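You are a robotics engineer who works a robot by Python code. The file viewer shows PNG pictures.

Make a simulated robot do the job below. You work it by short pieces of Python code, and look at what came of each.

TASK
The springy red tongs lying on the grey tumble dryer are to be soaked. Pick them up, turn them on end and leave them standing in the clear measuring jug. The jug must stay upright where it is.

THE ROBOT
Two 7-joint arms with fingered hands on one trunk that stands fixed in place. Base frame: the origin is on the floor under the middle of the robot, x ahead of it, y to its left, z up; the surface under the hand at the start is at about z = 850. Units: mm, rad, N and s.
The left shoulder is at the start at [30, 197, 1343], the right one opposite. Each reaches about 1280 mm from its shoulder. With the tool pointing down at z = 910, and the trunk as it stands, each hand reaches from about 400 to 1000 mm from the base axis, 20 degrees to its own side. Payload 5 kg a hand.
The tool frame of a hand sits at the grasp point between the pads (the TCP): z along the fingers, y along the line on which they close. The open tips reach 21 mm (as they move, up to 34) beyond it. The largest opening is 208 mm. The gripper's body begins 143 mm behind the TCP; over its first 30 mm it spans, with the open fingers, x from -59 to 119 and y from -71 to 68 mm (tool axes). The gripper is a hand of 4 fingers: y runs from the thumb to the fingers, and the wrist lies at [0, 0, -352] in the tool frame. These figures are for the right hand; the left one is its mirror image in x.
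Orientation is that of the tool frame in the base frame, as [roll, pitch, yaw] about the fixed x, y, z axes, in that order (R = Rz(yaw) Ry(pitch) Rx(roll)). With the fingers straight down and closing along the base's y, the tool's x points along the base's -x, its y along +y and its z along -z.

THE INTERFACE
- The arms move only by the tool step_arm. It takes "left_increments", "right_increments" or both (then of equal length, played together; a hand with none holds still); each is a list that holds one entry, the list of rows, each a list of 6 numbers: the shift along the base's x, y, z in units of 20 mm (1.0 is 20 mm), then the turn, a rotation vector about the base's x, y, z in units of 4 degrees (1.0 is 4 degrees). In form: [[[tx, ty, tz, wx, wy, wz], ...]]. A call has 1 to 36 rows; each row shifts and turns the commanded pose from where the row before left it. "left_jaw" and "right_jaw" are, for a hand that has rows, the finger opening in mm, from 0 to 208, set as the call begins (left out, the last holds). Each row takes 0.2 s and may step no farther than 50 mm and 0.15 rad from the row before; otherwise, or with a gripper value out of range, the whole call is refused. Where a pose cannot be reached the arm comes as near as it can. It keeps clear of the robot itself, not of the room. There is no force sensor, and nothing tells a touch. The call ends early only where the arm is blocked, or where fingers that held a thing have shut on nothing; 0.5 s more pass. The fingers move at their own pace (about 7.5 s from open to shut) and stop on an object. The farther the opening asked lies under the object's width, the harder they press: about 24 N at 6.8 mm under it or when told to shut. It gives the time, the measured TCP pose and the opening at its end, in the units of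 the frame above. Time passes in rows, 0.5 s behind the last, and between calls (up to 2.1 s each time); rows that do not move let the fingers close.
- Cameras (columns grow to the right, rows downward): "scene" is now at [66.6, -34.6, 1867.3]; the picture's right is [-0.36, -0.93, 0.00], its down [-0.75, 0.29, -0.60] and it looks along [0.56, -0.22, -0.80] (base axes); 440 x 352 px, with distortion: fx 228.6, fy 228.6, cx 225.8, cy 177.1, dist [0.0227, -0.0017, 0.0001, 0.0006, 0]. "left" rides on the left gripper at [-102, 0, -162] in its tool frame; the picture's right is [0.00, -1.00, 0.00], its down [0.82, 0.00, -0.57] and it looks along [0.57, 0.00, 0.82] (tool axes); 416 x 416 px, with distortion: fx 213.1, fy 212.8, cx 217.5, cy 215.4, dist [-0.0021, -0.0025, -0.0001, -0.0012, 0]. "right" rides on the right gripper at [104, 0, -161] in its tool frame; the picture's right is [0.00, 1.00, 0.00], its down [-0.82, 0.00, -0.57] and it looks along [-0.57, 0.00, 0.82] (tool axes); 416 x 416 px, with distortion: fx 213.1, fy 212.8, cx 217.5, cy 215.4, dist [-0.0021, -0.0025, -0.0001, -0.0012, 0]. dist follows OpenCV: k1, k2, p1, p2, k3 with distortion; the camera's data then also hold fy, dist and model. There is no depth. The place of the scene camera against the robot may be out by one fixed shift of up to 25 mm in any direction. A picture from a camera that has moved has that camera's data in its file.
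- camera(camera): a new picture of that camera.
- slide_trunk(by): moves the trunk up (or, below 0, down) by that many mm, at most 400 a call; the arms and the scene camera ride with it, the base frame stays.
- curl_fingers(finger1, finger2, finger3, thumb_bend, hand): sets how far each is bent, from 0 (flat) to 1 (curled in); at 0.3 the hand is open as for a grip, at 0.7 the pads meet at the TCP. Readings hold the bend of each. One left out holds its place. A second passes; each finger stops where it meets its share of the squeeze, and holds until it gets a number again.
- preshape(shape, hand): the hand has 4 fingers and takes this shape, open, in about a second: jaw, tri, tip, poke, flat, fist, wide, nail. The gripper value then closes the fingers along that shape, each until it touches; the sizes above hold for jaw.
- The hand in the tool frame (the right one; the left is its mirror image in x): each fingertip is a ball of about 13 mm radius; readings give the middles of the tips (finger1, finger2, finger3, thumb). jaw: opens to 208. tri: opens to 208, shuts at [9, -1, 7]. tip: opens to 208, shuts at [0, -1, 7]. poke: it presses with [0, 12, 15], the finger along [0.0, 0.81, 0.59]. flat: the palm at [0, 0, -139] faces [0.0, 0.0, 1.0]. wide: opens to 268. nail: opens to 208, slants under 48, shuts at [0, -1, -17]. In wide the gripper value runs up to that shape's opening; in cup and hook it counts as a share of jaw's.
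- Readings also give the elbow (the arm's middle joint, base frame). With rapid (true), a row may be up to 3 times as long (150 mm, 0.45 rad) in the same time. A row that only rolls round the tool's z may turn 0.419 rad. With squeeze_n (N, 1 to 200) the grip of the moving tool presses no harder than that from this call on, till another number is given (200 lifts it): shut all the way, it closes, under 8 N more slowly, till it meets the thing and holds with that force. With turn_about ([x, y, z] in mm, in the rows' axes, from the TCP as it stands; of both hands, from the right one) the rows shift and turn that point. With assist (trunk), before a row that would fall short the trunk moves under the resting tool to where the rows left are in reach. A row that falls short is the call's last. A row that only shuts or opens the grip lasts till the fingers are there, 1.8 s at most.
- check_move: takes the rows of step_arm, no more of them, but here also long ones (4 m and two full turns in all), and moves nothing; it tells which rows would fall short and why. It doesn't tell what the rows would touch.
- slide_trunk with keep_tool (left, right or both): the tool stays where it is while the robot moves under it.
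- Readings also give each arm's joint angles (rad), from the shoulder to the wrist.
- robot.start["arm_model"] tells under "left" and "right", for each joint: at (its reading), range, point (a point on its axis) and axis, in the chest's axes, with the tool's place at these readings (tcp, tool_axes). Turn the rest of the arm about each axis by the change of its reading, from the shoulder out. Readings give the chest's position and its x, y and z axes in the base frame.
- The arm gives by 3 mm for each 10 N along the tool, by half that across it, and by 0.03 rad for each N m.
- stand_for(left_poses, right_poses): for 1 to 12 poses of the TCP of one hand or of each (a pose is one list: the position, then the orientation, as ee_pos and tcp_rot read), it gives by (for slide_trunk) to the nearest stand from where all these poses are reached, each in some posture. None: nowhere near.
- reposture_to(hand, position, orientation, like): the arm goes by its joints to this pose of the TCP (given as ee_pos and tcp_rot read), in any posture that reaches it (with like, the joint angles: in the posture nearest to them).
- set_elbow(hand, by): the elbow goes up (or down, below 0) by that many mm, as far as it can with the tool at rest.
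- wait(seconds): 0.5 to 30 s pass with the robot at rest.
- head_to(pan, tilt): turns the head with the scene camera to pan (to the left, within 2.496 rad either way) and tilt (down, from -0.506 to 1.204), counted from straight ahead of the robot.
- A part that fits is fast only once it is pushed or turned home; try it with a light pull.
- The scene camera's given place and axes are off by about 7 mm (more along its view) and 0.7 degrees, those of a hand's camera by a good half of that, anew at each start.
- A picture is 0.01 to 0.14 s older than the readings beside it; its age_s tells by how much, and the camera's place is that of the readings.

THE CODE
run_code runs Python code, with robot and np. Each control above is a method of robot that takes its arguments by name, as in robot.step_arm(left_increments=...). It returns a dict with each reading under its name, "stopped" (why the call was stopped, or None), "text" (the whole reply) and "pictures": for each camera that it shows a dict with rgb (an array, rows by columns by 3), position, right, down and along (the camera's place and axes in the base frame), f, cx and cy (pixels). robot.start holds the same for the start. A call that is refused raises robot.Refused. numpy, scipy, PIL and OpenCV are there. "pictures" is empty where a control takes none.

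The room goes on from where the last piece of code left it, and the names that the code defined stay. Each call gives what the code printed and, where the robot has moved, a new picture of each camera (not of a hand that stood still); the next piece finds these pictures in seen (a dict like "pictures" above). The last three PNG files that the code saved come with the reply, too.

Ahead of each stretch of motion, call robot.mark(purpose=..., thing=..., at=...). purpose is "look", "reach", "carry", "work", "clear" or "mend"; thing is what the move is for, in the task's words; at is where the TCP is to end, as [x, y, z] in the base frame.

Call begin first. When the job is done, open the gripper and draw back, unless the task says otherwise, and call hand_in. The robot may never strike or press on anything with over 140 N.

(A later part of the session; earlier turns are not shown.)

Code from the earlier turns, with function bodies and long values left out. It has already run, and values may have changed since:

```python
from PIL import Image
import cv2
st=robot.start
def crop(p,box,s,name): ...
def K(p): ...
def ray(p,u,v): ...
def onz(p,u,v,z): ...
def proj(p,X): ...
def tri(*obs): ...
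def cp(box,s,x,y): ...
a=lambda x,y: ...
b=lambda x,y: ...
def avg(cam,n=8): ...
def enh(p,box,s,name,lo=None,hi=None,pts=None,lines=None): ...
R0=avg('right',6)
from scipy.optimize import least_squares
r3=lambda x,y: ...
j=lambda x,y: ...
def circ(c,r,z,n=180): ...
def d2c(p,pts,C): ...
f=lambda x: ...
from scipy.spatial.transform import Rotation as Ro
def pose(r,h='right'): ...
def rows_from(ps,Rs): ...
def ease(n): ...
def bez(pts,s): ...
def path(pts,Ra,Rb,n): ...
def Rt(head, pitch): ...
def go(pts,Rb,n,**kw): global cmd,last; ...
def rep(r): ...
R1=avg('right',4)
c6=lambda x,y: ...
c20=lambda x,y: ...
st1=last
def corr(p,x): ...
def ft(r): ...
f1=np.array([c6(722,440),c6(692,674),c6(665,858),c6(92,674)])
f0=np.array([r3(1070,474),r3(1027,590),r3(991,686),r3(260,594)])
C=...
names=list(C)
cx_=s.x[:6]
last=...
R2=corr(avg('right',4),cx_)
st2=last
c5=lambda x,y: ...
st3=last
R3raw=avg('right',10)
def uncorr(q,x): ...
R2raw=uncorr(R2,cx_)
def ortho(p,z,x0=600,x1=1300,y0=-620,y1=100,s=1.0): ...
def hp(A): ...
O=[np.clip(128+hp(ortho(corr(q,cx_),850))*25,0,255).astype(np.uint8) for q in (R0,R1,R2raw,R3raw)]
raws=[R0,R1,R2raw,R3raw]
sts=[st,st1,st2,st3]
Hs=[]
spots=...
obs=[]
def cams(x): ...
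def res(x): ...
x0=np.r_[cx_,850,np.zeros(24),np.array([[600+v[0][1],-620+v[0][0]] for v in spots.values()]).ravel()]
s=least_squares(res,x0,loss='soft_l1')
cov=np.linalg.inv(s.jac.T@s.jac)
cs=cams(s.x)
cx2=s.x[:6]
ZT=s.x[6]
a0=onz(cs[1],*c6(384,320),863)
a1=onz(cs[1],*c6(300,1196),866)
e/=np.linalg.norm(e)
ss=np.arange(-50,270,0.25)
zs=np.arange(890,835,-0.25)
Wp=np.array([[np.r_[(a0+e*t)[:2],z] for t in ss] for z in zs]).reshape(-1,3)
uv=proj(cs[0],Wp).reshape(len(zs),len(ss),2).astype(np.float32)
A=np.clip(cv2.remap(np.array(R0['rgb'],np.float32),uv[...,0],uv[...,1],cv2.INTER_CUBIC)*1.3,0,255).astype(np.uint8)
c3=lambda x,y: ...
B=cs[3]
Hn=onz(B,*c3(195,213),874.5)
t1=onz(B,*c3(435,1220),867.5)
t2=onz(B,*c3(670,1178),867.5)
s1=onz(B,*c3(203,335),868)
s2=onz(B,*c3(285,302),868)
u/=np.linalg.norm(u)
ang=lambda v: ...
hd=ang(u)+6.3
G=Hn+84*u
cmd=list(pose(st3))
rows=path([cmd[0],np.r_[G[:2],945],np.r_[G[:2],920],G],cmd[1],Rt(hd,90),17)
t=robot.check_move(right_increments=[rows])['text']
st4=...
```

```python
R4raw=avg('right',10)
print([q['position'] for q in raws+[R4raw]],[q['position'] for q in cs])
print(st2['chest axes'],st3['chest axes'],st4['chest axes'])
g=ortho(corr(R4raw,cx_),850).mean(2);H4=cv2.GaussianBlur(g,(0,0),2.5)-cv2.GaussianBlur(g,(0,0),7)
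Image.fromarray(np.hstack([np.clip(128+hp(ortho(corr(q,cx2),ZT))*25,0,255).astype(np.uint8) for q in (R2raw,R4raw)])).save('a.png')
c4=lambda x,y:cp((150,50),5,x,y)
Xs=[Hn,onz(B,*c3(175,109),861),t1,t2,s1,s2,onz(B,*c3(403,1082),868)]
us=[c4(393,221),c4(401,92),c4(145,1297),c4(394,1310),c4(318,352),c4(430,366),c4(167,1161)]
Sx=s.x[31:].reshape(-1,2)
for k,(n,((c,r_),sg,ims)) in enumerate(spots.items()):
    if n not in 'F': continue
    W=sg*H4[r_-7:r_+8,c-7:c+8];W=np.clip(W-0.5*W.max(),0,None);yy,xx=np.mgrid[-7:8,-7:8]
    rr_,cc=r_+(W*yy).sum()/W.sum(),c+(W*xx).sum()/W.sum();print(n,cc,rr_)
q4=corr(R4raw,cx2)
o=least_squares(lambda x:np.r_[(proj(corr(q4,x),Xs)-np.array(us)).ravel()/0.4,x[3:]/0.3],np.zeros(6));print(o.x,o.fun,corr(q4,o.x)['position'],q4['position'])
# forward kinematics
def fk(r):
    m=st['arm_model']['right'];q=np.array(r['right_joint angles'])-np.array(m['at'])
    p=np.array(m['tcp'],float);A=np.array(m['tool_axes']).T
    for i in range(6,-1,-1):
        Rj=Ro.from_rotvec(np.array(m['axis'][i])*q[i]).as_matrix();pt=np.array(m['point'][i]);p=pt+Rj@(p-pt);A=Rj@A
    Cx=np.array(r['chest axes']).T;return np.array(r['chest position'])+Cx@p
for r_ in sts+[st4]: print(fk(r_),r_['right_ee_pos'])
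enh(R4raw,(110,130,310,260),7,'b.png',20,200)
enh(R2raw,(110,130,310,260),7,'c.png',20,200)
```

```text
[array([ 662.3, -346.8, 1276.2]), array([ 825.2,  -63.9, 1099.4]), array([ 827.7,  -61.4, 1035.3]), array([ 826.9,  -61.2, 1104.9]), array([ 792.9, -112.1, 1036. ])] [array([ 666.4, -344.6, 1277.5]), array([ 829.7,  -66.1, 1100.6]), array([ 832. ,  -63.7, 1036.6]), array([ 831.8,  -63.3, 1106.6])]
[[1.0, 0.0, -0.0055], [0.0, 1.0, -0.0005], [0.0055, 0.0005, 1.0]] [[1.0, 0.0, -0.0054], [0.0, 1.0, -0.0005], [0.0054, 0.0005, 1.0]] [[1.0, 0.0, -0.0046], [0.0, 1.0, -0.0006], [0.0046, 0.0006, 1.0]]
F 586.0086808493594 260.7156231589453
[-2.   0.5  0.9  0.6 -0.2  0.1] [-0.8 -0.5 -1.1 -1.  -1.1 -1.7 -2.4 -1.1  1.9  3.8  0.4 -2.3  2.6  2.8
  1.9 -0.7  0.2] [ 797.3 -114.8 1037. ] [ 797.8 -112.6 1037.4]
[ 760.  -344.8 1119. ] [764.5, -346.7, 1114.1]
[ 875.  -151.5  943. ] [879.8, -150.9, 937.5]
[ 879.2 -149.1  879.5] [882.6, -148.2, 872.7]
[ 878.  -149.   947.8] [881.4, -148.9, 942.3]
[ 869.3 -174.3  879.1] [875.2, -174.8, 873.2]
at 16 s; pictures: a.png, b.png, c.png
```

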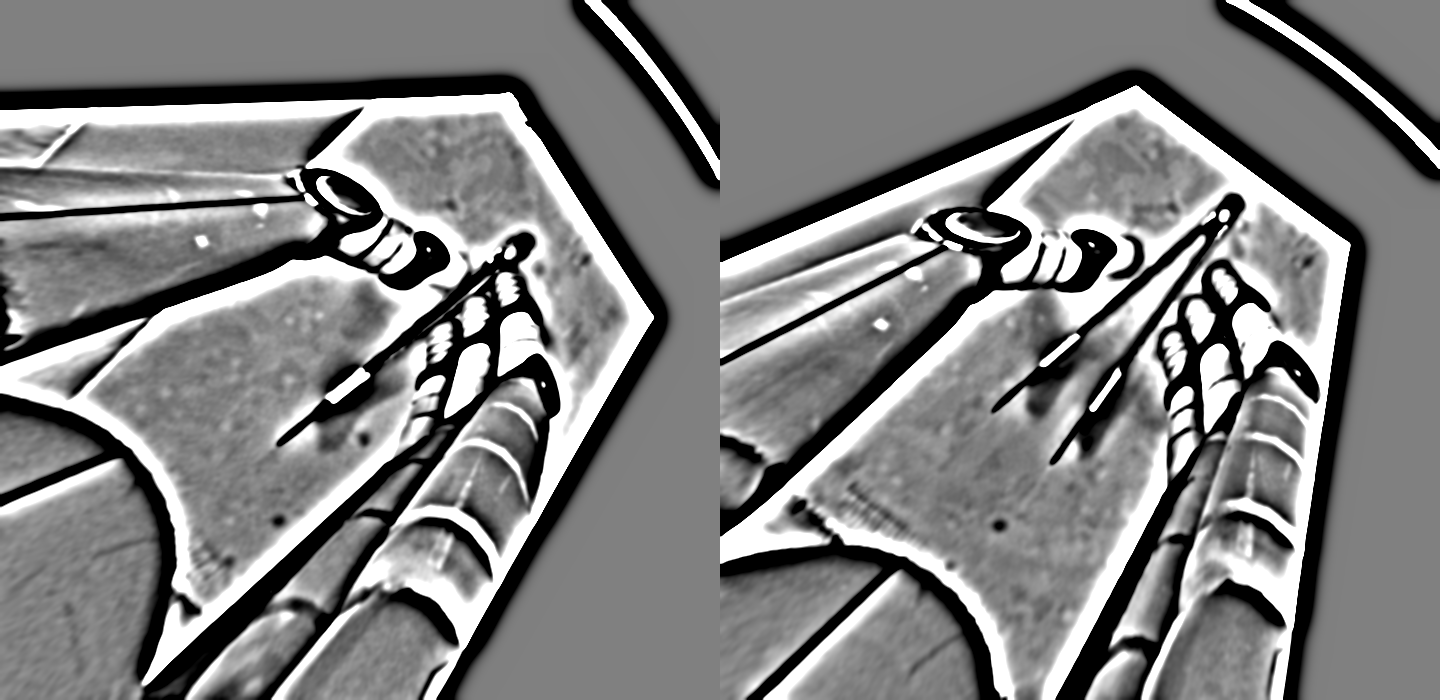

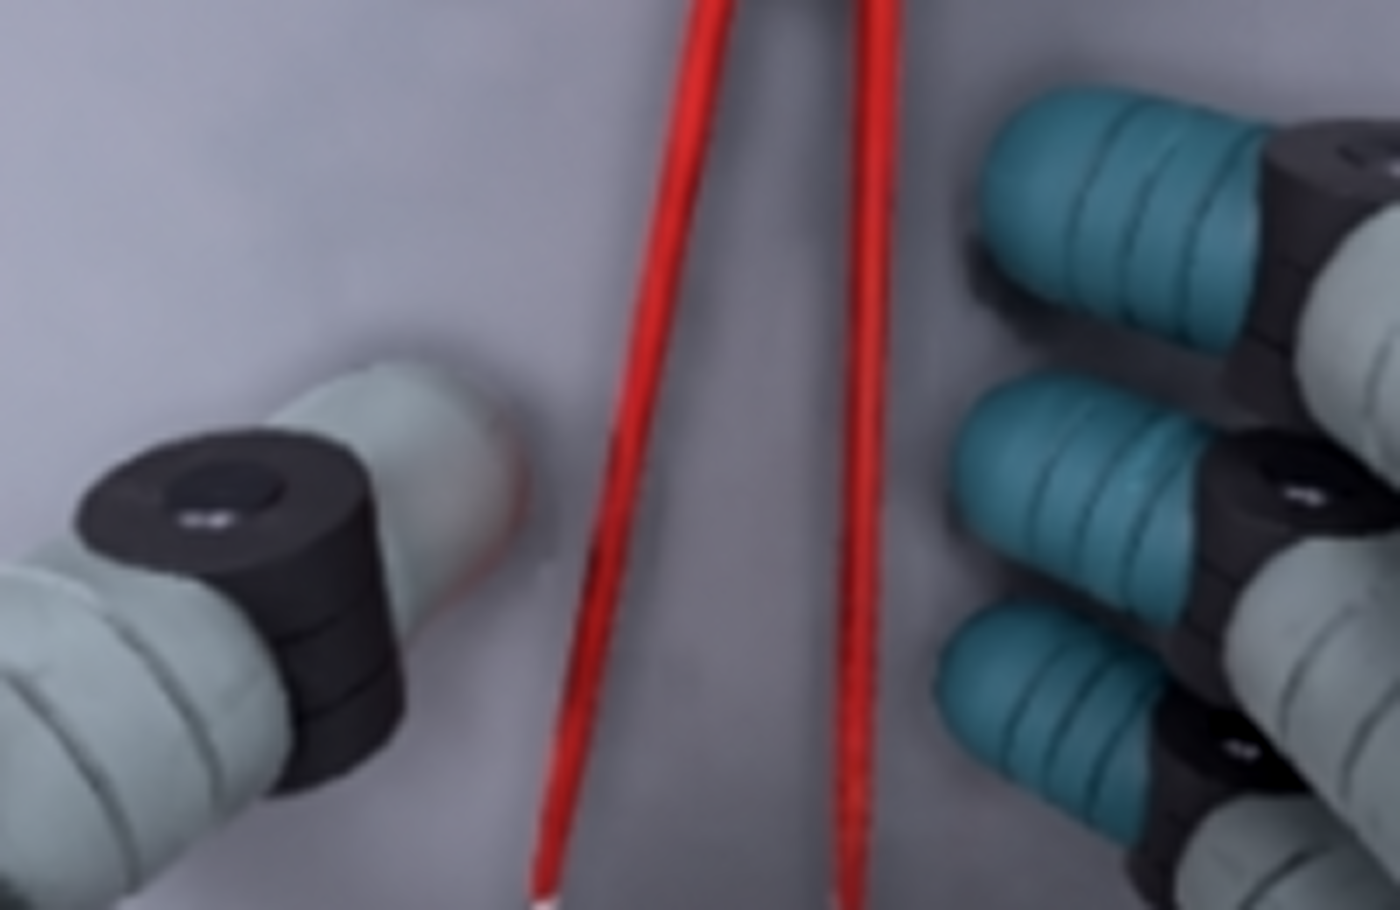

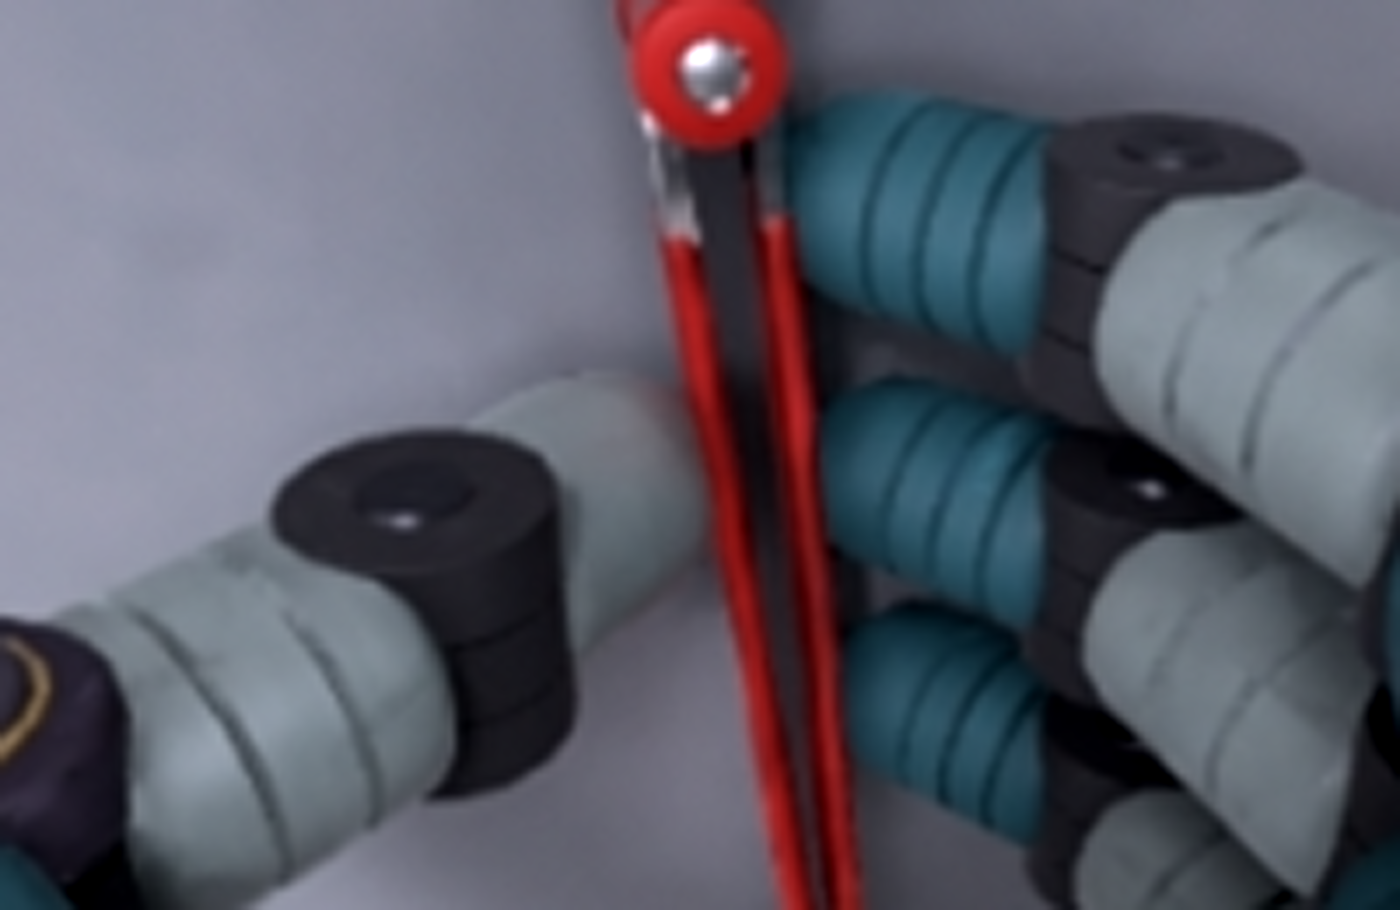

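```python
r=robot.step_arm(right_increments=[[[0,0,4.0/20,0,0,0],[0]*6,[0]*6]],right_jaw=0,squeeze_n=12);last=r;rep(r)
cmd[0]=cmd[0]+[0,0,4.0]
R5raw=avg('right',6);R5=corr(R5raw,cx2);st5=last
enh(R5,(150,50,290,335),5,'a.png',0,220,pts=ft(last))
```

```text
stopped None
time 17.3
right_ee_pos [875.2, -174.7, 873.5]
right_tcp_rot [-3.142, -0.001, 2.508]
right_gripper_width 37.4
right_shape jaw
right_bend [0.64, 0.64, 0.63, 0.62]
right_fingertips [[36.9, 30.0, 8.3], [-0.2, 28.7, 8.0], [-36.8, 30.7, 8.1], [0.2, -34.8, 4.6]]
right_joint angles [-0.019, 1.218, -0.082, 1.016, -0.344, 0.93, -0.737]
right_elbow [493.2, -234.1, 1462.2]
right joints allow a turn about the tool's z of [4.189, -2.443]
chest position [6.1, -0.4, 1340.5]
at 17 s; pictures: scene, right, a.png
```

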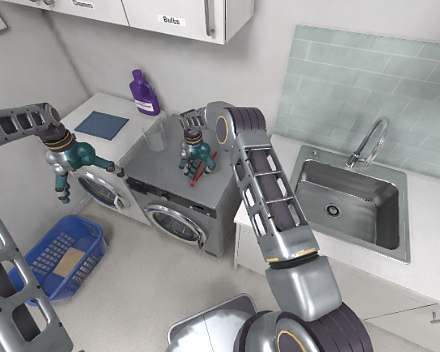

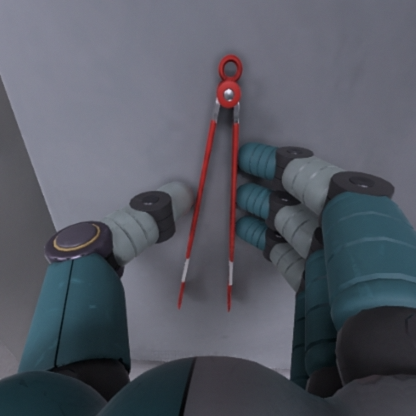

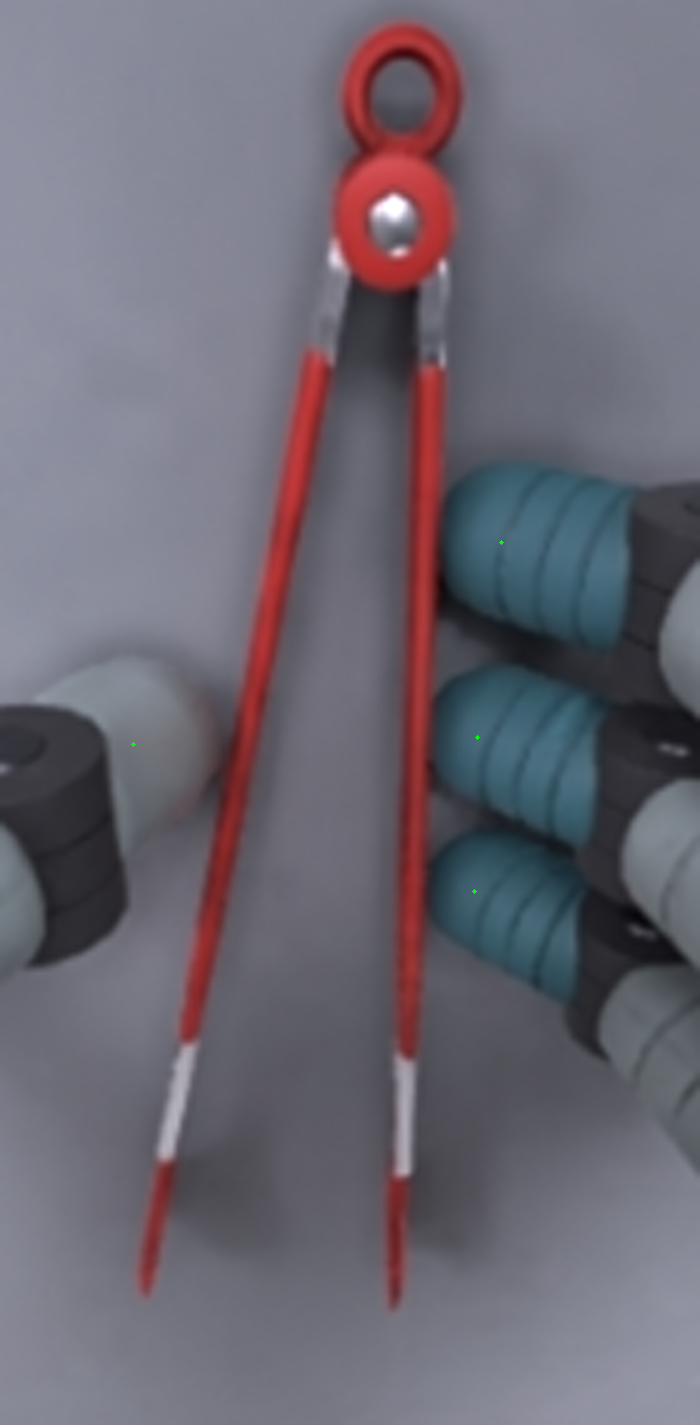

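```python
r=robot.wait(seconds=1.2);last=r;rep(r)
R5raw=avg('right',6);R5=corr(R5raw,cx2);st5=last
enh(R5,(150,50,290,335),5,'a.png',0,220,pts=ft(last))
```

```text
stopped None
time 18.5
right_ee_pos [872.7, -175.3, 872.2]
right_tcp_rot [-3.139, 0.0, 2.503]
right_gripper_width 28.1
right_shape jaw
right_bend [0.67, 0.66, 0.66, 0.64]
right_fingertips [[36.6, 21.6, 6.8], [0.9, 22.6, 6.9], [-37.4, 24.0, 7.4], [-0.2, -27.5, 3.9]]
right_joint angles [-0.017, 1.218, -0.082, 1.018, -0.342, 0.929, -0.737]
right_elbow [494.1, -236.3, 1461.7]
chest position [6.3, -0.5, 1340.5]
at 19 s; pictures: scene, right, a.png
```

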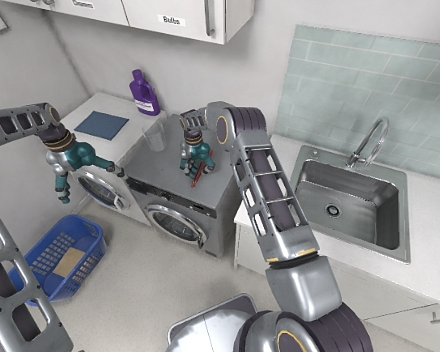

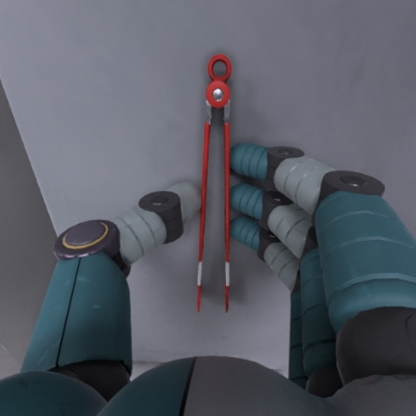

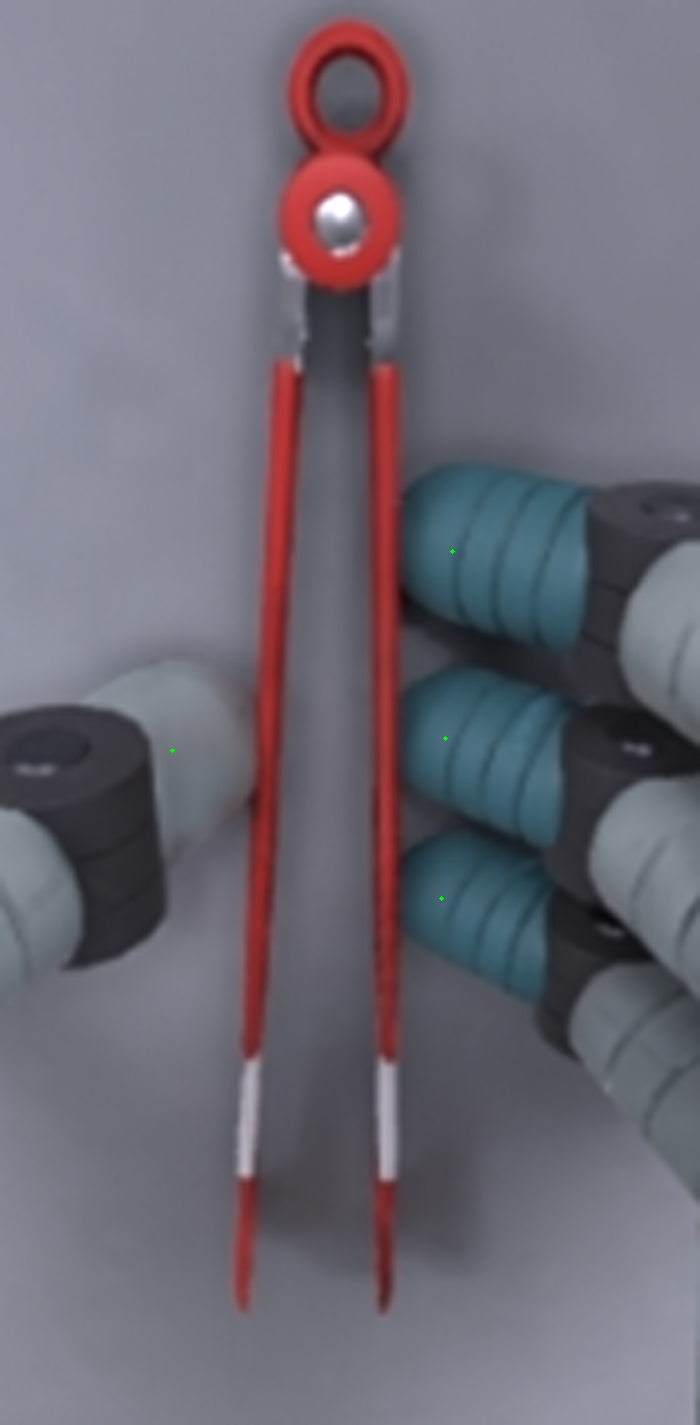

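```python
r=robot.wait(seconds=0.5);last=r;rep(r)
R6raw=avg('right',4);R6=corr(R6raw,cx2);st6=last
enh(R6,(150,50,290,335),5,'a.png',0,220,pts=ft(last))
```

```text
stopped None
time 19.0
right_ee_pos [873.1, -174.9, 872.4]
right_tcp_rot [3.141, -0.002, 2.508]
right_gripper_width 25.5
right_shape jaw
right_bend [0.67, 0.67, 0.66, 0.65]
right_fingertips [[36.6, 21.0, 7.4], [0.3, 21.7, 8.3], [-37.3, 22.8, 7.2], [0.1, -25.9, 3.5]]
right_joint angles [-0.017, 1.218, -0.082, 1.018, -0.342, 0.929, -0.737]
right_elbow [493.4, -233.8, 1462.2]
chest position [6.3, -0.4, 1340.5]
at 19 s; pictures: scene, a.png
```

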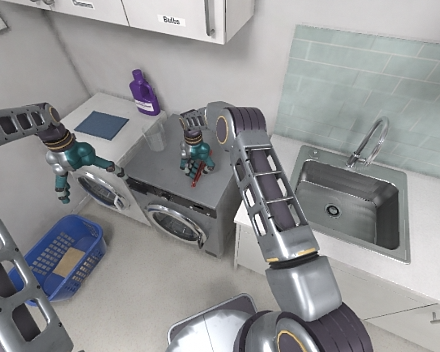

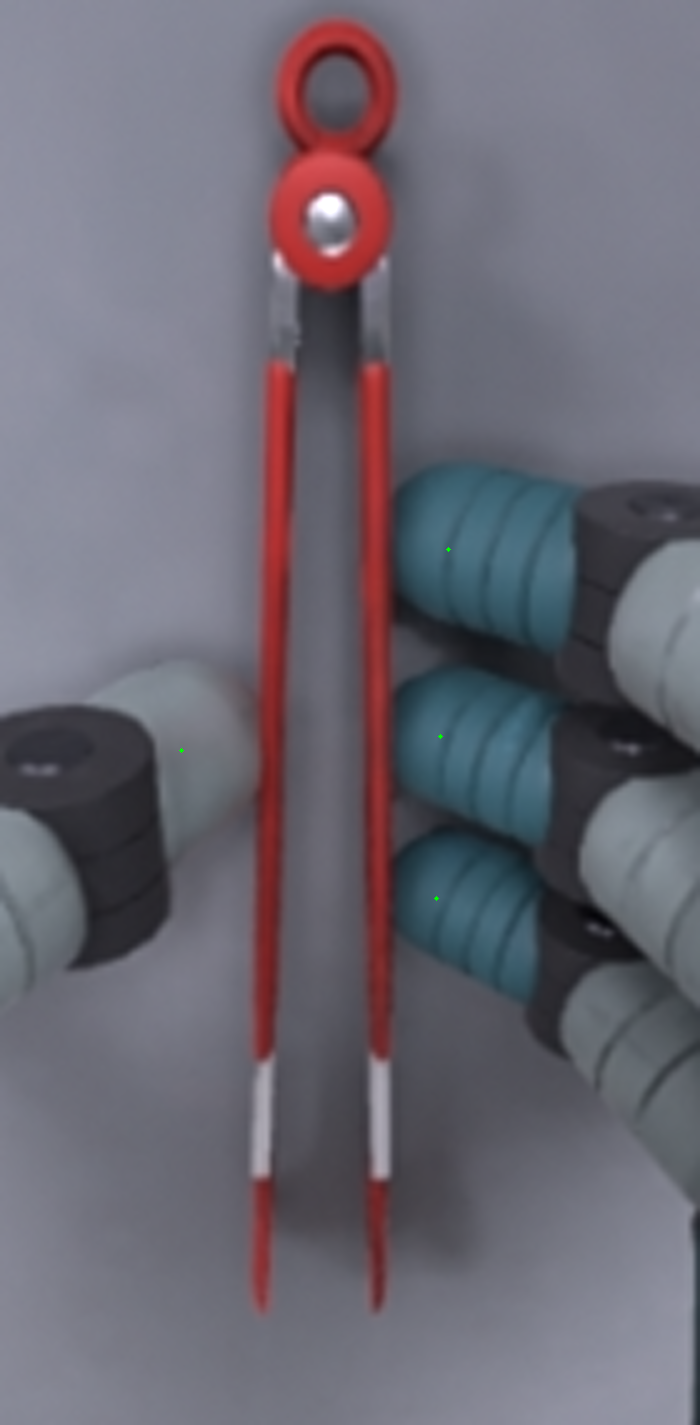

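```python
robot.mark(purpose="carry",thing="red tongs",at=[1180.,0.,1045.])
r=go([cmd[0]+np.array([0,0,22.])],cmd[1],5)
R7raw=avg('right',4);R7=corr(R7raw,cx2);st7=last
enh(R7,(150,50,290,335),5,'a.png',0,220,pts=ft(last))
```

```text
stopped None
time 20.4
right_ee_pos [873.2, -175.1, 894.8]
right_tcp_rot [-3.139, -0.002, 2.505]
right_gripper_width 21.9
right_shape jaw
right_bend [0.68, 0.68, 0.67, 0.65]
right_fingertips [[37.8, 17.6, 6.6], [0.2, 19.6, 7.2], [-36.7, 20.8, 6.7], [0.3, -24.6, 4.1]]
right_joint angles [-0.024, 1.187, -0.08, 1.031, -0.34, 0.948, -0.737]
right_elbow [488.4, -236.8, 1474.8]
right joints allow a turn about the tool's z of [4.363, -2.443]
chest position [6.4, -0.5, 1340.5]
at 20 s; pictures: scene, right, a.png
```

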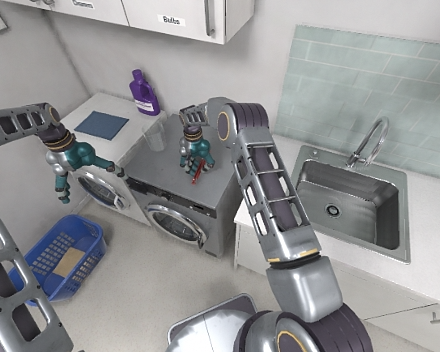

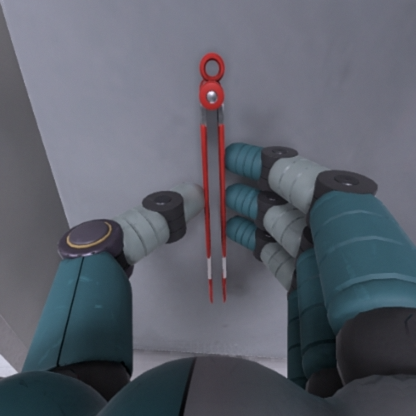

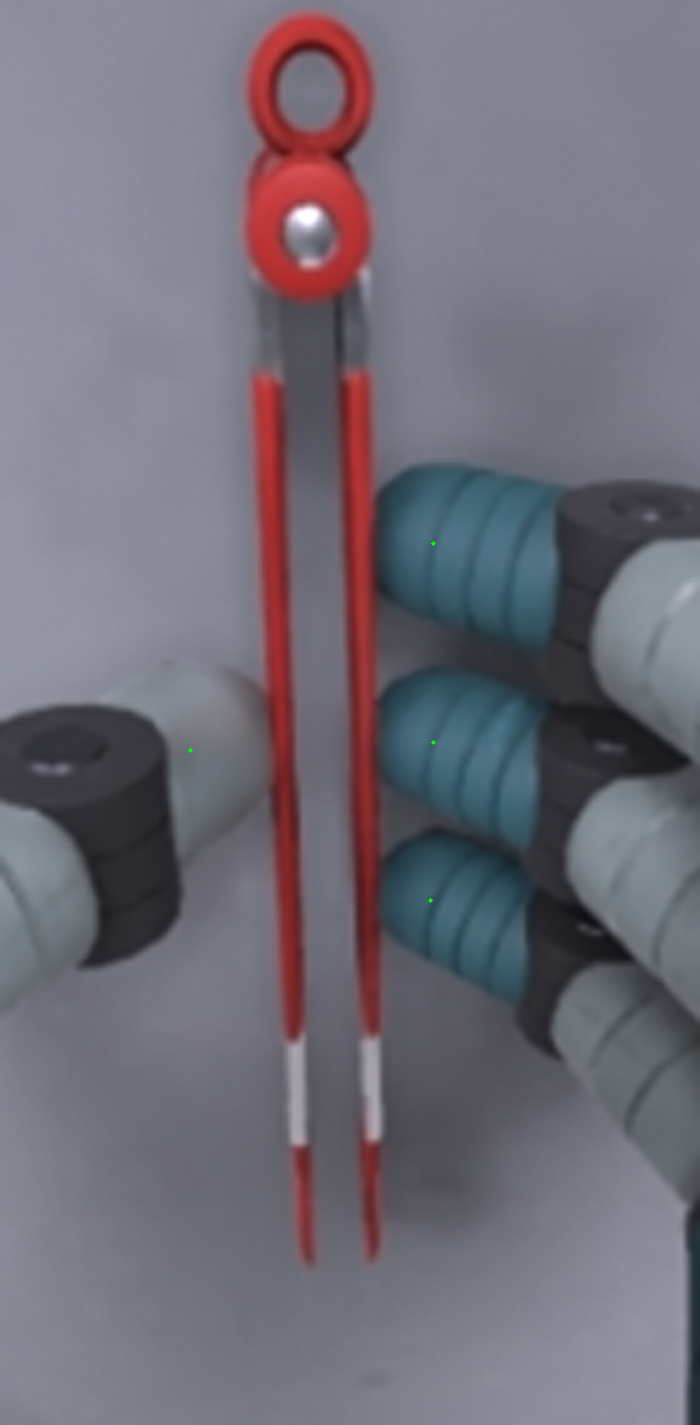

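```python
r=robot.wait(seconds=0.5);last=r;rep(r)
R8raw=avg('right',4);R8=corr(R8raw,cx2);st8=last
def redmask(p):
    A=np.array(p['rgb'],float);return A[...,0]-(A[...,1]+A[...,2])/2
def ends(p):
    m=cv2.resize(redmask(p),None,fx=5,fy=5,interpolation=cv2.INTER_CUBIC)>25
    m[:,:180*5]=0;m[:,260*5:]=0
    v=np.where(m.any(1))[0];return v.min()/5,v.max()/5
for q in (R5,R6,R7,R8): print(ends(q),q['age_s'])
enh(R8,(150,50,290,335),5,'a.png',0,220,pts=ft(last))
```

```text
stopped None
time 20.9
right_ee_pos [873.1, -175.1, 894.4]
right_tcp_rot [-3.139, -0.004, 2.505]
right_gripper_width 21.8
right_shape jaw
right_bend [0.68, 0.68, 0.67, 0.65]
right_fingertips [[37.8, 17.6, 6.6], [0.2, 19.6, 7.2], [-36.7, 20.8, 6.7], [0.3, -24.6, 4.1]]
right_joint angles [-0.024, 1.189, -0.08, 1.03, -0.34, 0.948, -0.737]
right_elbow [488.4, -236.8, 1474.8]
chest position [6.4, -0.5, 1340.5]
(np.float64(53.4), np.float64(311.8)) 0.112
(np.float64(53.2), np.float64(312.4)) 0.122
(np.float64(52.0), np.float64(302.4)) 0.122
(np.float64(52.0), np.float64(301.8)) 0.099
at 21 s; pictures: scene, a.png
```

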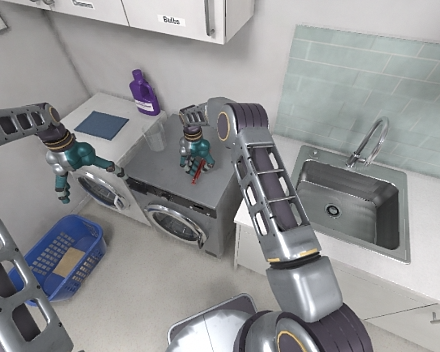

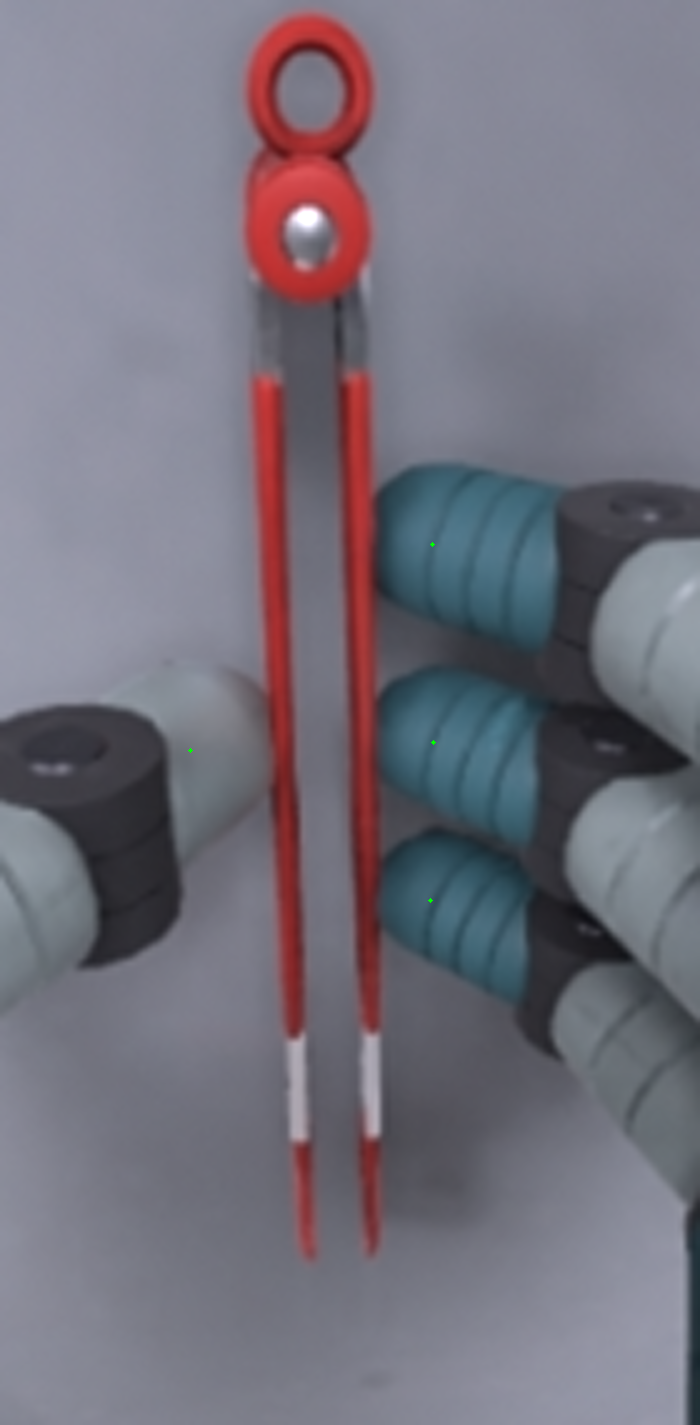

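```python
def trap(n,a=0.22):
    t=np.linspace(0,1,2001);v=np.clip(np.minimum(t,1-t)/a,0,1);v=v*v*(3-2*v);c=np.cumsum(v);c=(c-c[0])/(c[-1]-c[0])
    return np.interp(np.linspace(0,1,n+1),t,c)
m=st['arm_model']['right']
def fkq(q):
    q=np.array(q)-np.array(m['at']);p=np.array(m['tcp'],float);A=np.array(m['tool_axes']).T
    for i in range(6,-1,-1):
        Rj=Ro.from_rotvec(np.array(m['axis'][i])*q[i]).as_matrix();pt=np.array(m['point'][i]);p=pt+Rj@(p-pt);A=Rj@A
    Cx=np.array(st['chest axes']).T;return np.array(st['chest position'])+Cx@p+[4,0,-5],Cx@A
def track(q,ps,Rs):
    q=np.array(q,float);out=[]
    for p,Rm in zip(ps,Rs):
        def e(q): a,A=fkq(q);return np.r_[(a-p)/400,Ro.from_matrix(A@Rm.T).as_rotvec()]
        for _ in range(6):
            e0=e(q);J=np.array([(e(q+1e-5*np.eye(7)[i])-e0)/1e-5 for i in range(7)]).T
            q=q-J.T@np.linalg.solve(J@J.T+1e-4*np.eye(6),e0)
        out.append(q.copy())
    return np.array(out)
FH=27.
hv=np.array([np.cos(np.radians(FH)),np.sin(np.radians(FH)),0])
J0=np.array([1181,-2,0.])
E=J0-95*hv+[0,0,1215]
pts=[cmd[0],cmd[0]+[-35,5,150],np.array([900,-125,1200.]),E]
sv=trap(26)
ps=[bez(pts,t) for t in sv];Rs=[Rt(hd+(FH-hd)*t,90*(1-t)) for t in sv]
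rows=rows_from(ps,Rs)
Q=track(last['right_joint angles'],ps,Rs)
for p,Rm,q in list(zip(ps,Rs,Q))[::2]:
    w=p-352*Rm[:,2];print(p,'tip',p+Rm@[-182,5,24],'wrist',w,round(np.linalg.norm(w-[30,-197,1343])),np.round(q,2).tolist())
A=np.array(rows);print(np.linalg.norm(A[:,:3],axis=1).max()*20,np.radians(np.linalg.norm(A[:,3:],axis=1).max()*4))
print(robot.check_move(right_increments=[rows+rows_from([E,J0+[0,0,1210],J0+20*hv+[0,0,1035],J0-110*hv+[0,0,1090]],[Rs[-1],Rs[-1],Rt(FH,18),Rt(FH,18)])])['text'])
```

```text
[ 873.  -174.8  894. ] tip [1022.6 -278.6  870. ] wrist [ 873.  -174.8 1246. ] 849 [-0.02, 1.19, -0.08, 1.03, -0.34, 0.95, -0.74]
[ 872.  -174.7  898.5] tip [1019.1 -281.2  871.7] wrist [ 876.4 -178.1 1250.5] 852 [-0.02, 1.19, -0.08, 1.01, -0.33, 0.98, -0.73]
[ 867.5 -173.4  922.4] tip [1000.3 -293.2  880.5] wrist [ 892.7 -197.4 1272.7] 866 [0.0, 1.19, -0.05, 0.93, -0.26, 1.1, -0.69]
[ 863.8 -169.7  963.7] tip [ 967.3 -305.7  896.5] wrist [ 913.3 -238.7 1305.3] 885 [0.05, 1.2, -0.02, 0.8, -0.15, 1.27, -0.6]
[ 865.7 -163.4 1007. ] tip [ 934.9 -306.   914.2] wrist [ 921.4 -288.2 1331.4] 896 [0.11, 1.2, 0.03, 0.72, -0.03, 1.39, -0.48]
[ 873.8 -154.9 1048.4] tip [ 909.6 -292.6  932.3] wrist [ 914.1 -335.5 1347.8] 895 [0.17, 1.16, 0.08, 0.73, 0.1, 1.4, -0.36]
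[ 888.3 -144.2 1087.1] tip [ 895.5 -266.7  950.5] wrist [ 892.5 -373.2 1354.4] 880 [0.24, 1.09, 0.14, 0.83, 0.23, 1.31, -0.25]
[ 909.4 -131.3 1122.4] tip [ 896.2 -230.6  968.4] wrist [ 860.9 -394.4 1351.1] 854 [0.31, 1.01, 0.21, 0.99, 0.38, 1.14, -0.21]
[ 937.4 -116.2 1153.2] tip [ 914.  -187.7  985.7] wrist [ 825.4 -394.1 1338. ] 819 [0.39, 0.95, 0.31, 1.17, 0.54, 0.91, -0.23]
[ 972.5  -99.  1178.9] tip [ 950.  -142.1 1001.8] wrist [ 793.5 -369.7 1315.2] 783 [0.49, 0.94, 0.46, 1.32, 0.74, 0.64, -0.36]
[1014.8  -79.6 1198.5] tip [1003.9  -97.6 1016.1] wrist [ 773.3 -321.4 1283.1] 756 [0.64, 1.05, 0.77, 1.43, 0.98, 0.32, -0.68]
[1061.1  -59.7 1210.6] tip [1068.9  -60.4 1027.1] wrist [ 771.7 -257.1 1245.1] 751 [0.81, 1.55, 1.41, 1.45, 0.97, -0.17, -1.21]
[1090.6  -47.5 1214.5] tip [1111.6  -41.9 1032.2] wrist [ 780.3 -213.5 1220. ] 760 [0.76, 1.83, 1.67, 1.42, 0.65, -0.29, -1.22]
[1096.4  -45.1 1215. ] tip [1120.   -38.7 1033. ] wrist [ 782.7 -204.9 1215. ] 764 [0.74, 1.87, 1.71, 1.41, 0.59, -0.3, -1.22]
26.84525329619072 0.12681433889163873
every row is in reach
right fingertips at the last pose, as now bent (base frame): [[1108.0, -60.0, 1123.0], [1098.0, -66.0, 1088.0], [1089.0, -73.0, 1053.0], [1076.0, -29.0, 1089.0]]
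at 21 s; pictures: scene
```

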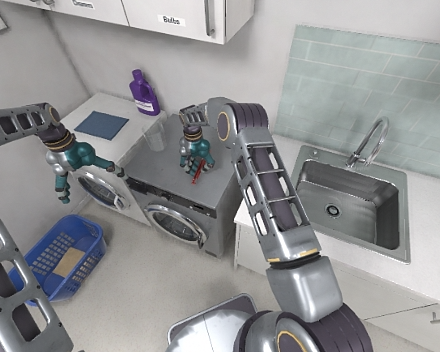

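```python
robot.mark(purpose="carry",thing="red tongs",at=[1190.,3.,1040.])
r=robot.step_arm(right_increments=[rows]);last=r;rep(r)
cmd=[E.copy(),Rs[-1]]
R9raw=avg('right',8);R9=corr(R9raw,cx2);st9=last;S9=avg('scene',6)
enh(R9,(0,0,416,416),3,'a.png',0,220)
enh(S9,(100,40,240,180),7,'b.png',0,220)
```

```text
stopped None
time 27.0
right_ee_pos [1098.1, -46.3, 1215.8]
right_tcp_rot [2.465, -1.57, 1.153]
right_gripper_width 18.1
right_shape jaw
right_bend [0.69, 0.69, 0.68, 0.66]
right_fingertips [[37.0, 16.7, 6.3], [-0.1, 16.5, 6.3], [-37.6, 17.5, 5.6], [-0.3, -23.8, 4.9]]
right_joint angles [0.749, 1.799, 1.627, 1.408, 0.471, -0.265, -1.011]
right_elbow [401.0, -430.2, 1143.6]
right joints allow a turn about the tool's z of [4.712, -6.109]
chest position [6.9, 0.1, 1340.6]
at 27 s; pictures: scene, right, a.png, b.png
```

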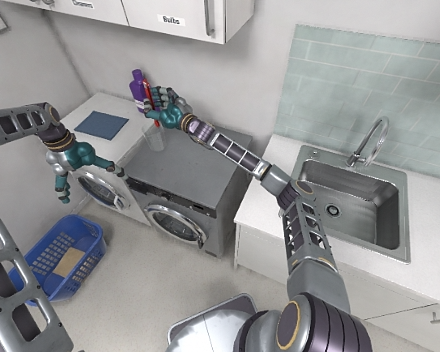

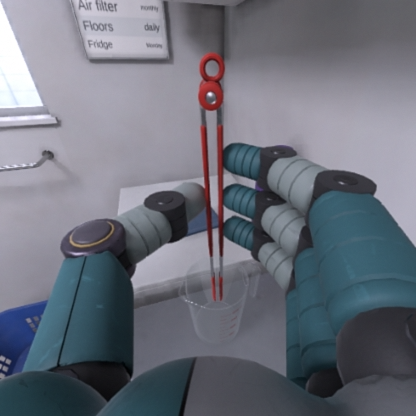

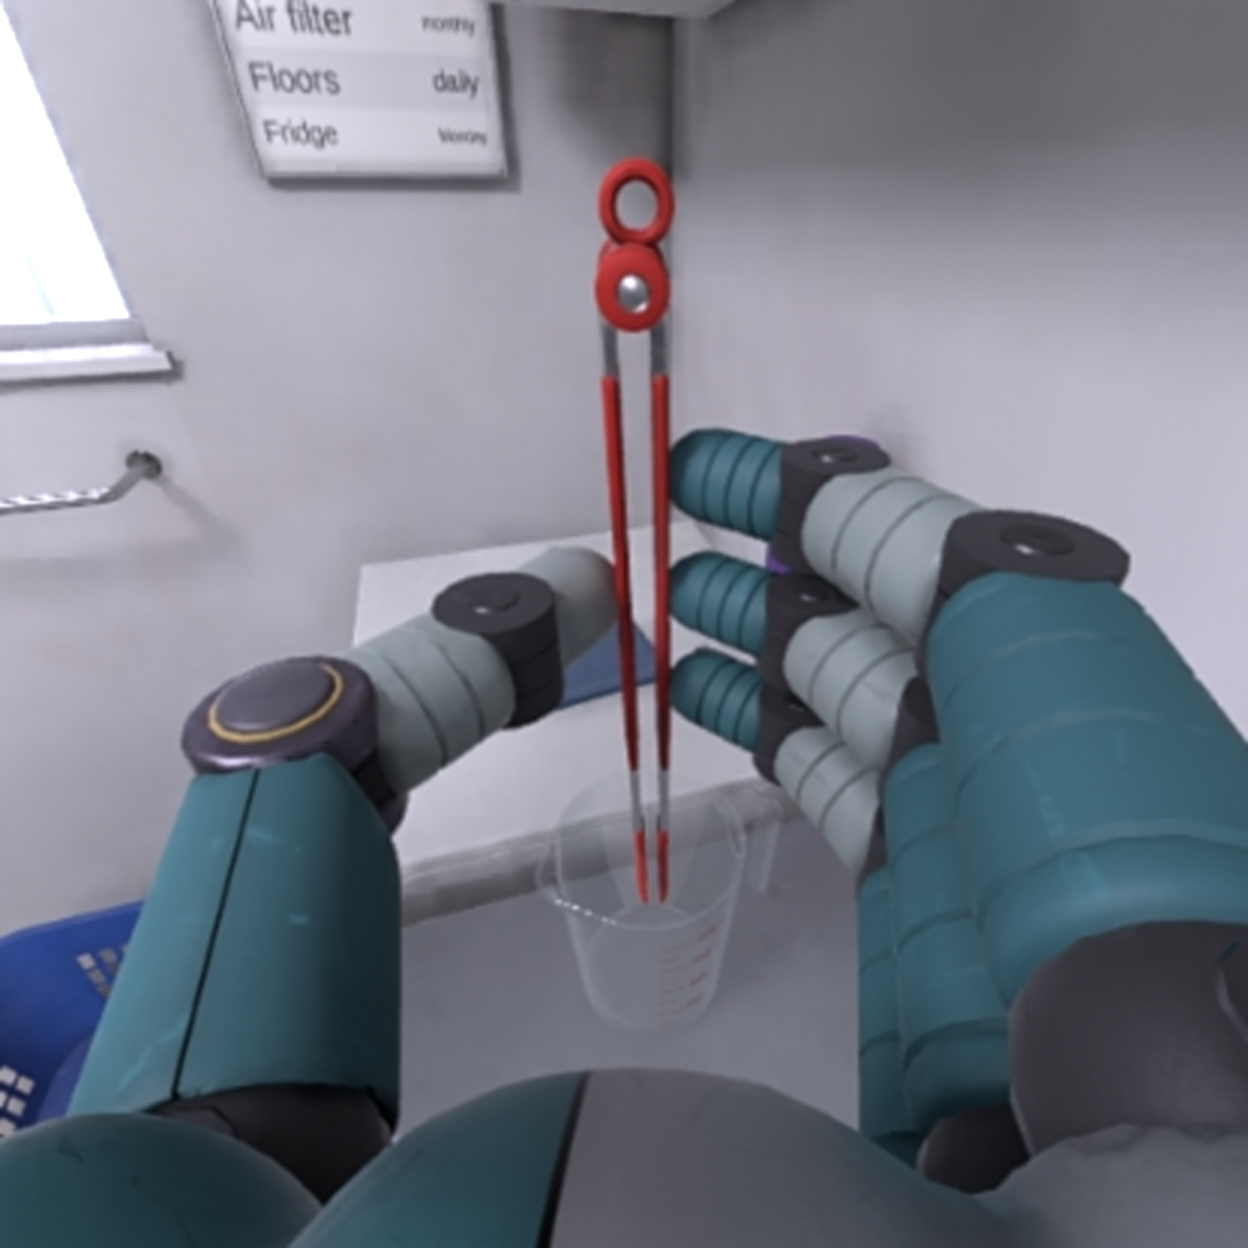

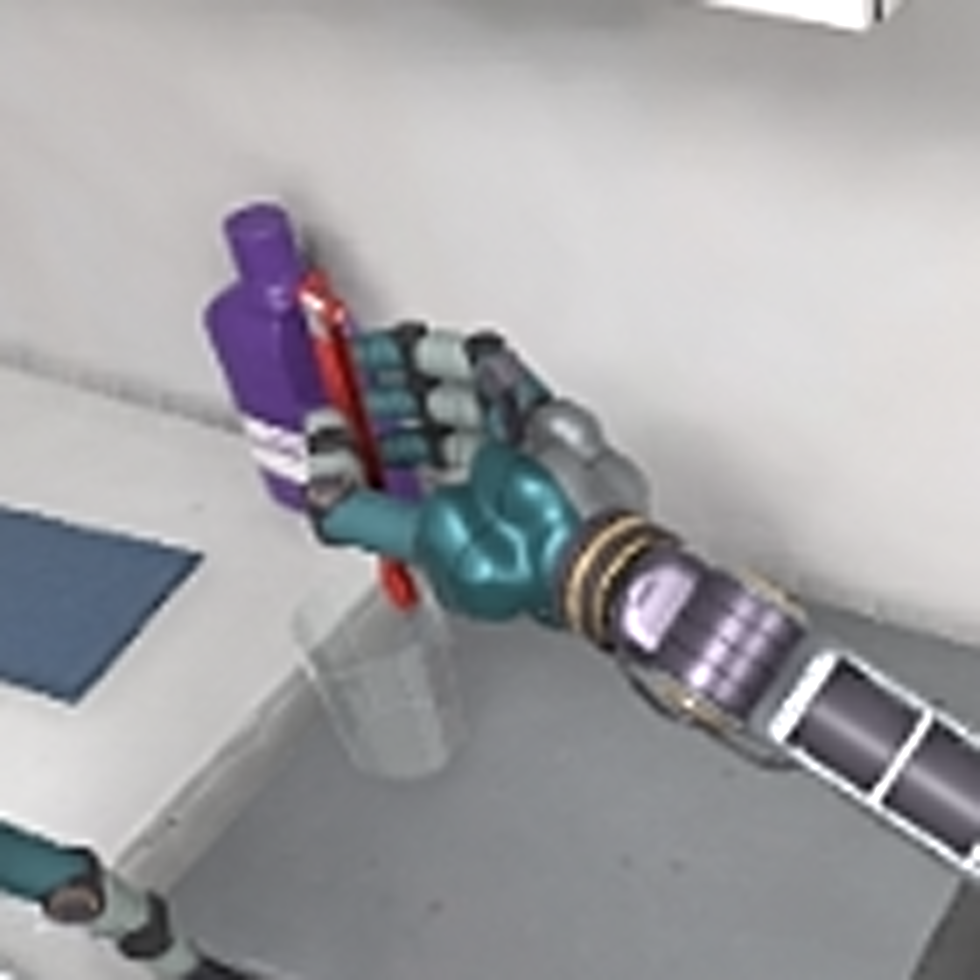

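```python
enh(R9,(170,245,275,352),10,'a.png',90,185)
print(ends(R9))
```

```text
(np.float64(51.8), np.float64(300.6))
at 27 s; pictures: a.png
```

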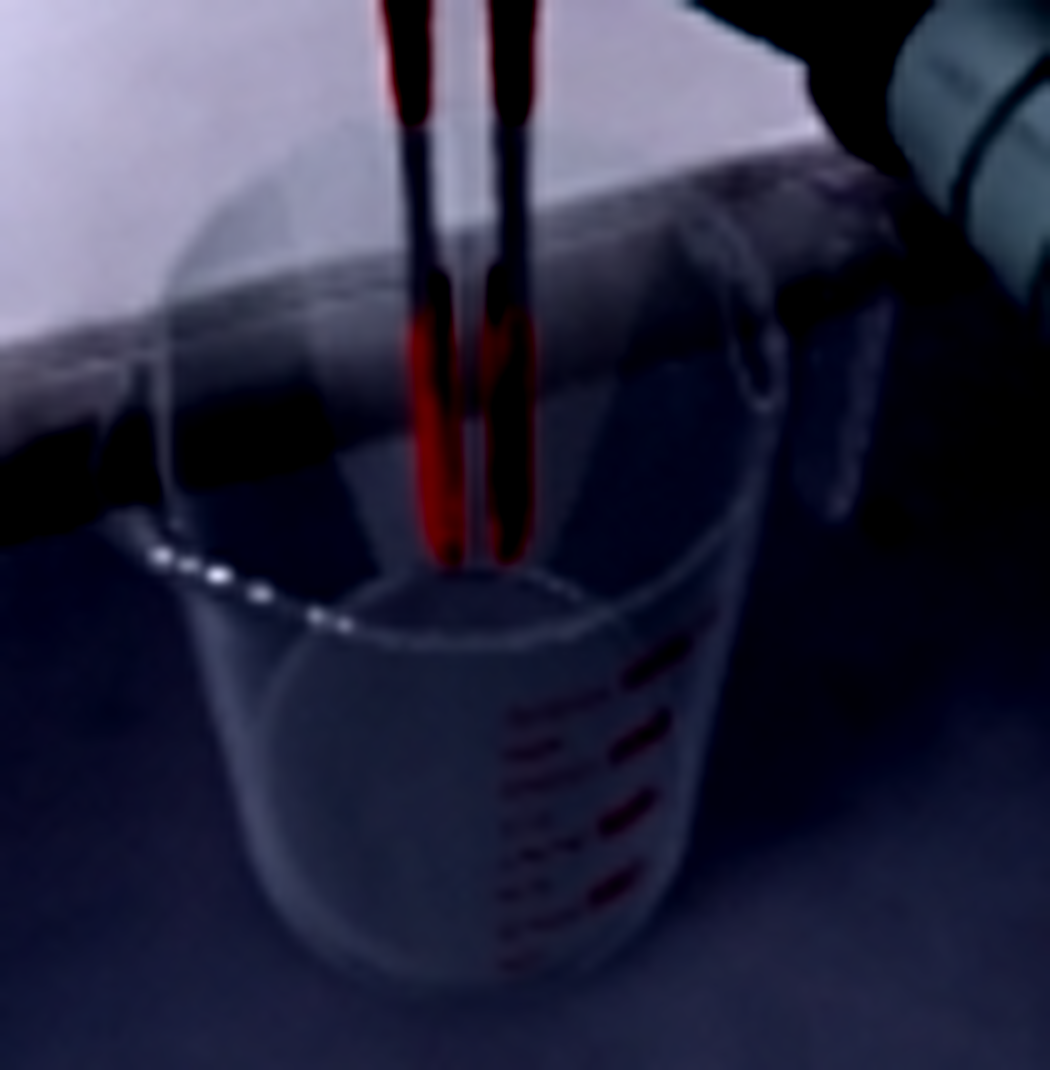

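```python
k=lambda x,y:cp((170,245),10,x,y)
rim9=[k(*q) for q in [(157,400),(165,295),(210,210),(280,150),(370,110),(600,135),(720,220),(780,340),(770,450),(720,540),(620,615),(470,648),(360,635)]]
bot9=[k(*q) for q in [(245,830),(280,910),(350,965),(450,990),(560,975),(640,920),(685,840),(470,562),(360,590),(580,595)]]
f=lambda x:d2c(R9,rim9,circ(x[:2],x[2],x[4],1440))+d2c(R9,bot9,circ(x[:2],x[3],851,1440))
o=least_squares(f,[1181,-2,60,50,990],diff_step=1e-3,x_scale=1);
o=least_squares(lambda d:f(o.x+d-100),np.full(5,100.),diff_step=3e-3) if False else o
xj=o.x;print(xj,o.fun)
o2=least_squares(lambda d:f(xj+d-100),np.full(5,100.),diff_step=3e-3);xj=xj+o2.x-100;print(xj,o2.fun)
enh(R9,(170,245,275,352),10,'a.png',70,185,lines=[circ(xj[:2],xj[2],xj[4]),circ(xj[:2],xj[3],851)])
p,Rm=pose(st9);print(Rm,cmd[1])
# tongs in the hand: ring centre, tip; lengths from the lying pictures
p6,Rm6=pose(st6)
ring6=Rm6.T@(onz(R6,*c4(337,90),861)-p6);tip6=Rm6.T@(onz(R6,*c4(319,1313),866)-p6);print(ring6,tip6)
L=np.linalg.norm(ring6-tip6)
o1,d1=ray(R9,*r3(636,203));_,d2=ray(R9,*k(478,570))
def g(x):
    a=Rm.T@(o1+d1*x[0]-p);b_=Rm.T@(o1+d2*x[1]-p);t=a[0]/(a[0]-b_[0]);return a,b_,a+(b_-a)*t
z0=ring6[2]+(tip6[2]-ring6[2])*ring6[0]/(ring6[0]-tip6[0])
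o3=least_squares(lambda x:[np.linalg.norm(g(x)[0]-g(x)[1])-L,g(x)[2][2]-z0-0.5],[165,340]);ringT,tipT,midT=g(o3.x);print(L,ringT,tipT,midT,p+Rm@tipT)
```

```text
[1179.1   -5.    59.1   49.5  994.7] [1.5 0.7 0.3 0.9 1.3 0.  0.4 0.4 0.4 0.1 0.5 0.5 0.5 0.4 0.5 0.2 0.8 0.2
 0.3 0.5 0.  0.1 0.3]
[1179.2   -5.    59.1   49.6  994.7] [1.5 0.7 0.3 0.9 1.3 0.  0.5 0.4 0.4 0.1 0.5 0.5 0.5 0.4 0.5 0.1 0.8 0.2
 0.3 0.4 0.1 0.1 0.3]
[[ 0.   0.5  0.9]
 [ 0.  -0.9  0.5]
 [ 1.   0.  -0. ]] [[ 0.   0.5  0.9]
 [ 0.  -0.9  0.5]
 [ 1.   0.   0. ]]
[99.4  2.8 11.6] [-188.4   -3.2    6. ]
287.8760541554492 [99.8 -0.3  3.3] [-187.3    3.    23.1] [ 0.   0.9 10.2] [1120.   -38.5 1028.4]
at 27 s; pictures: a.png
```

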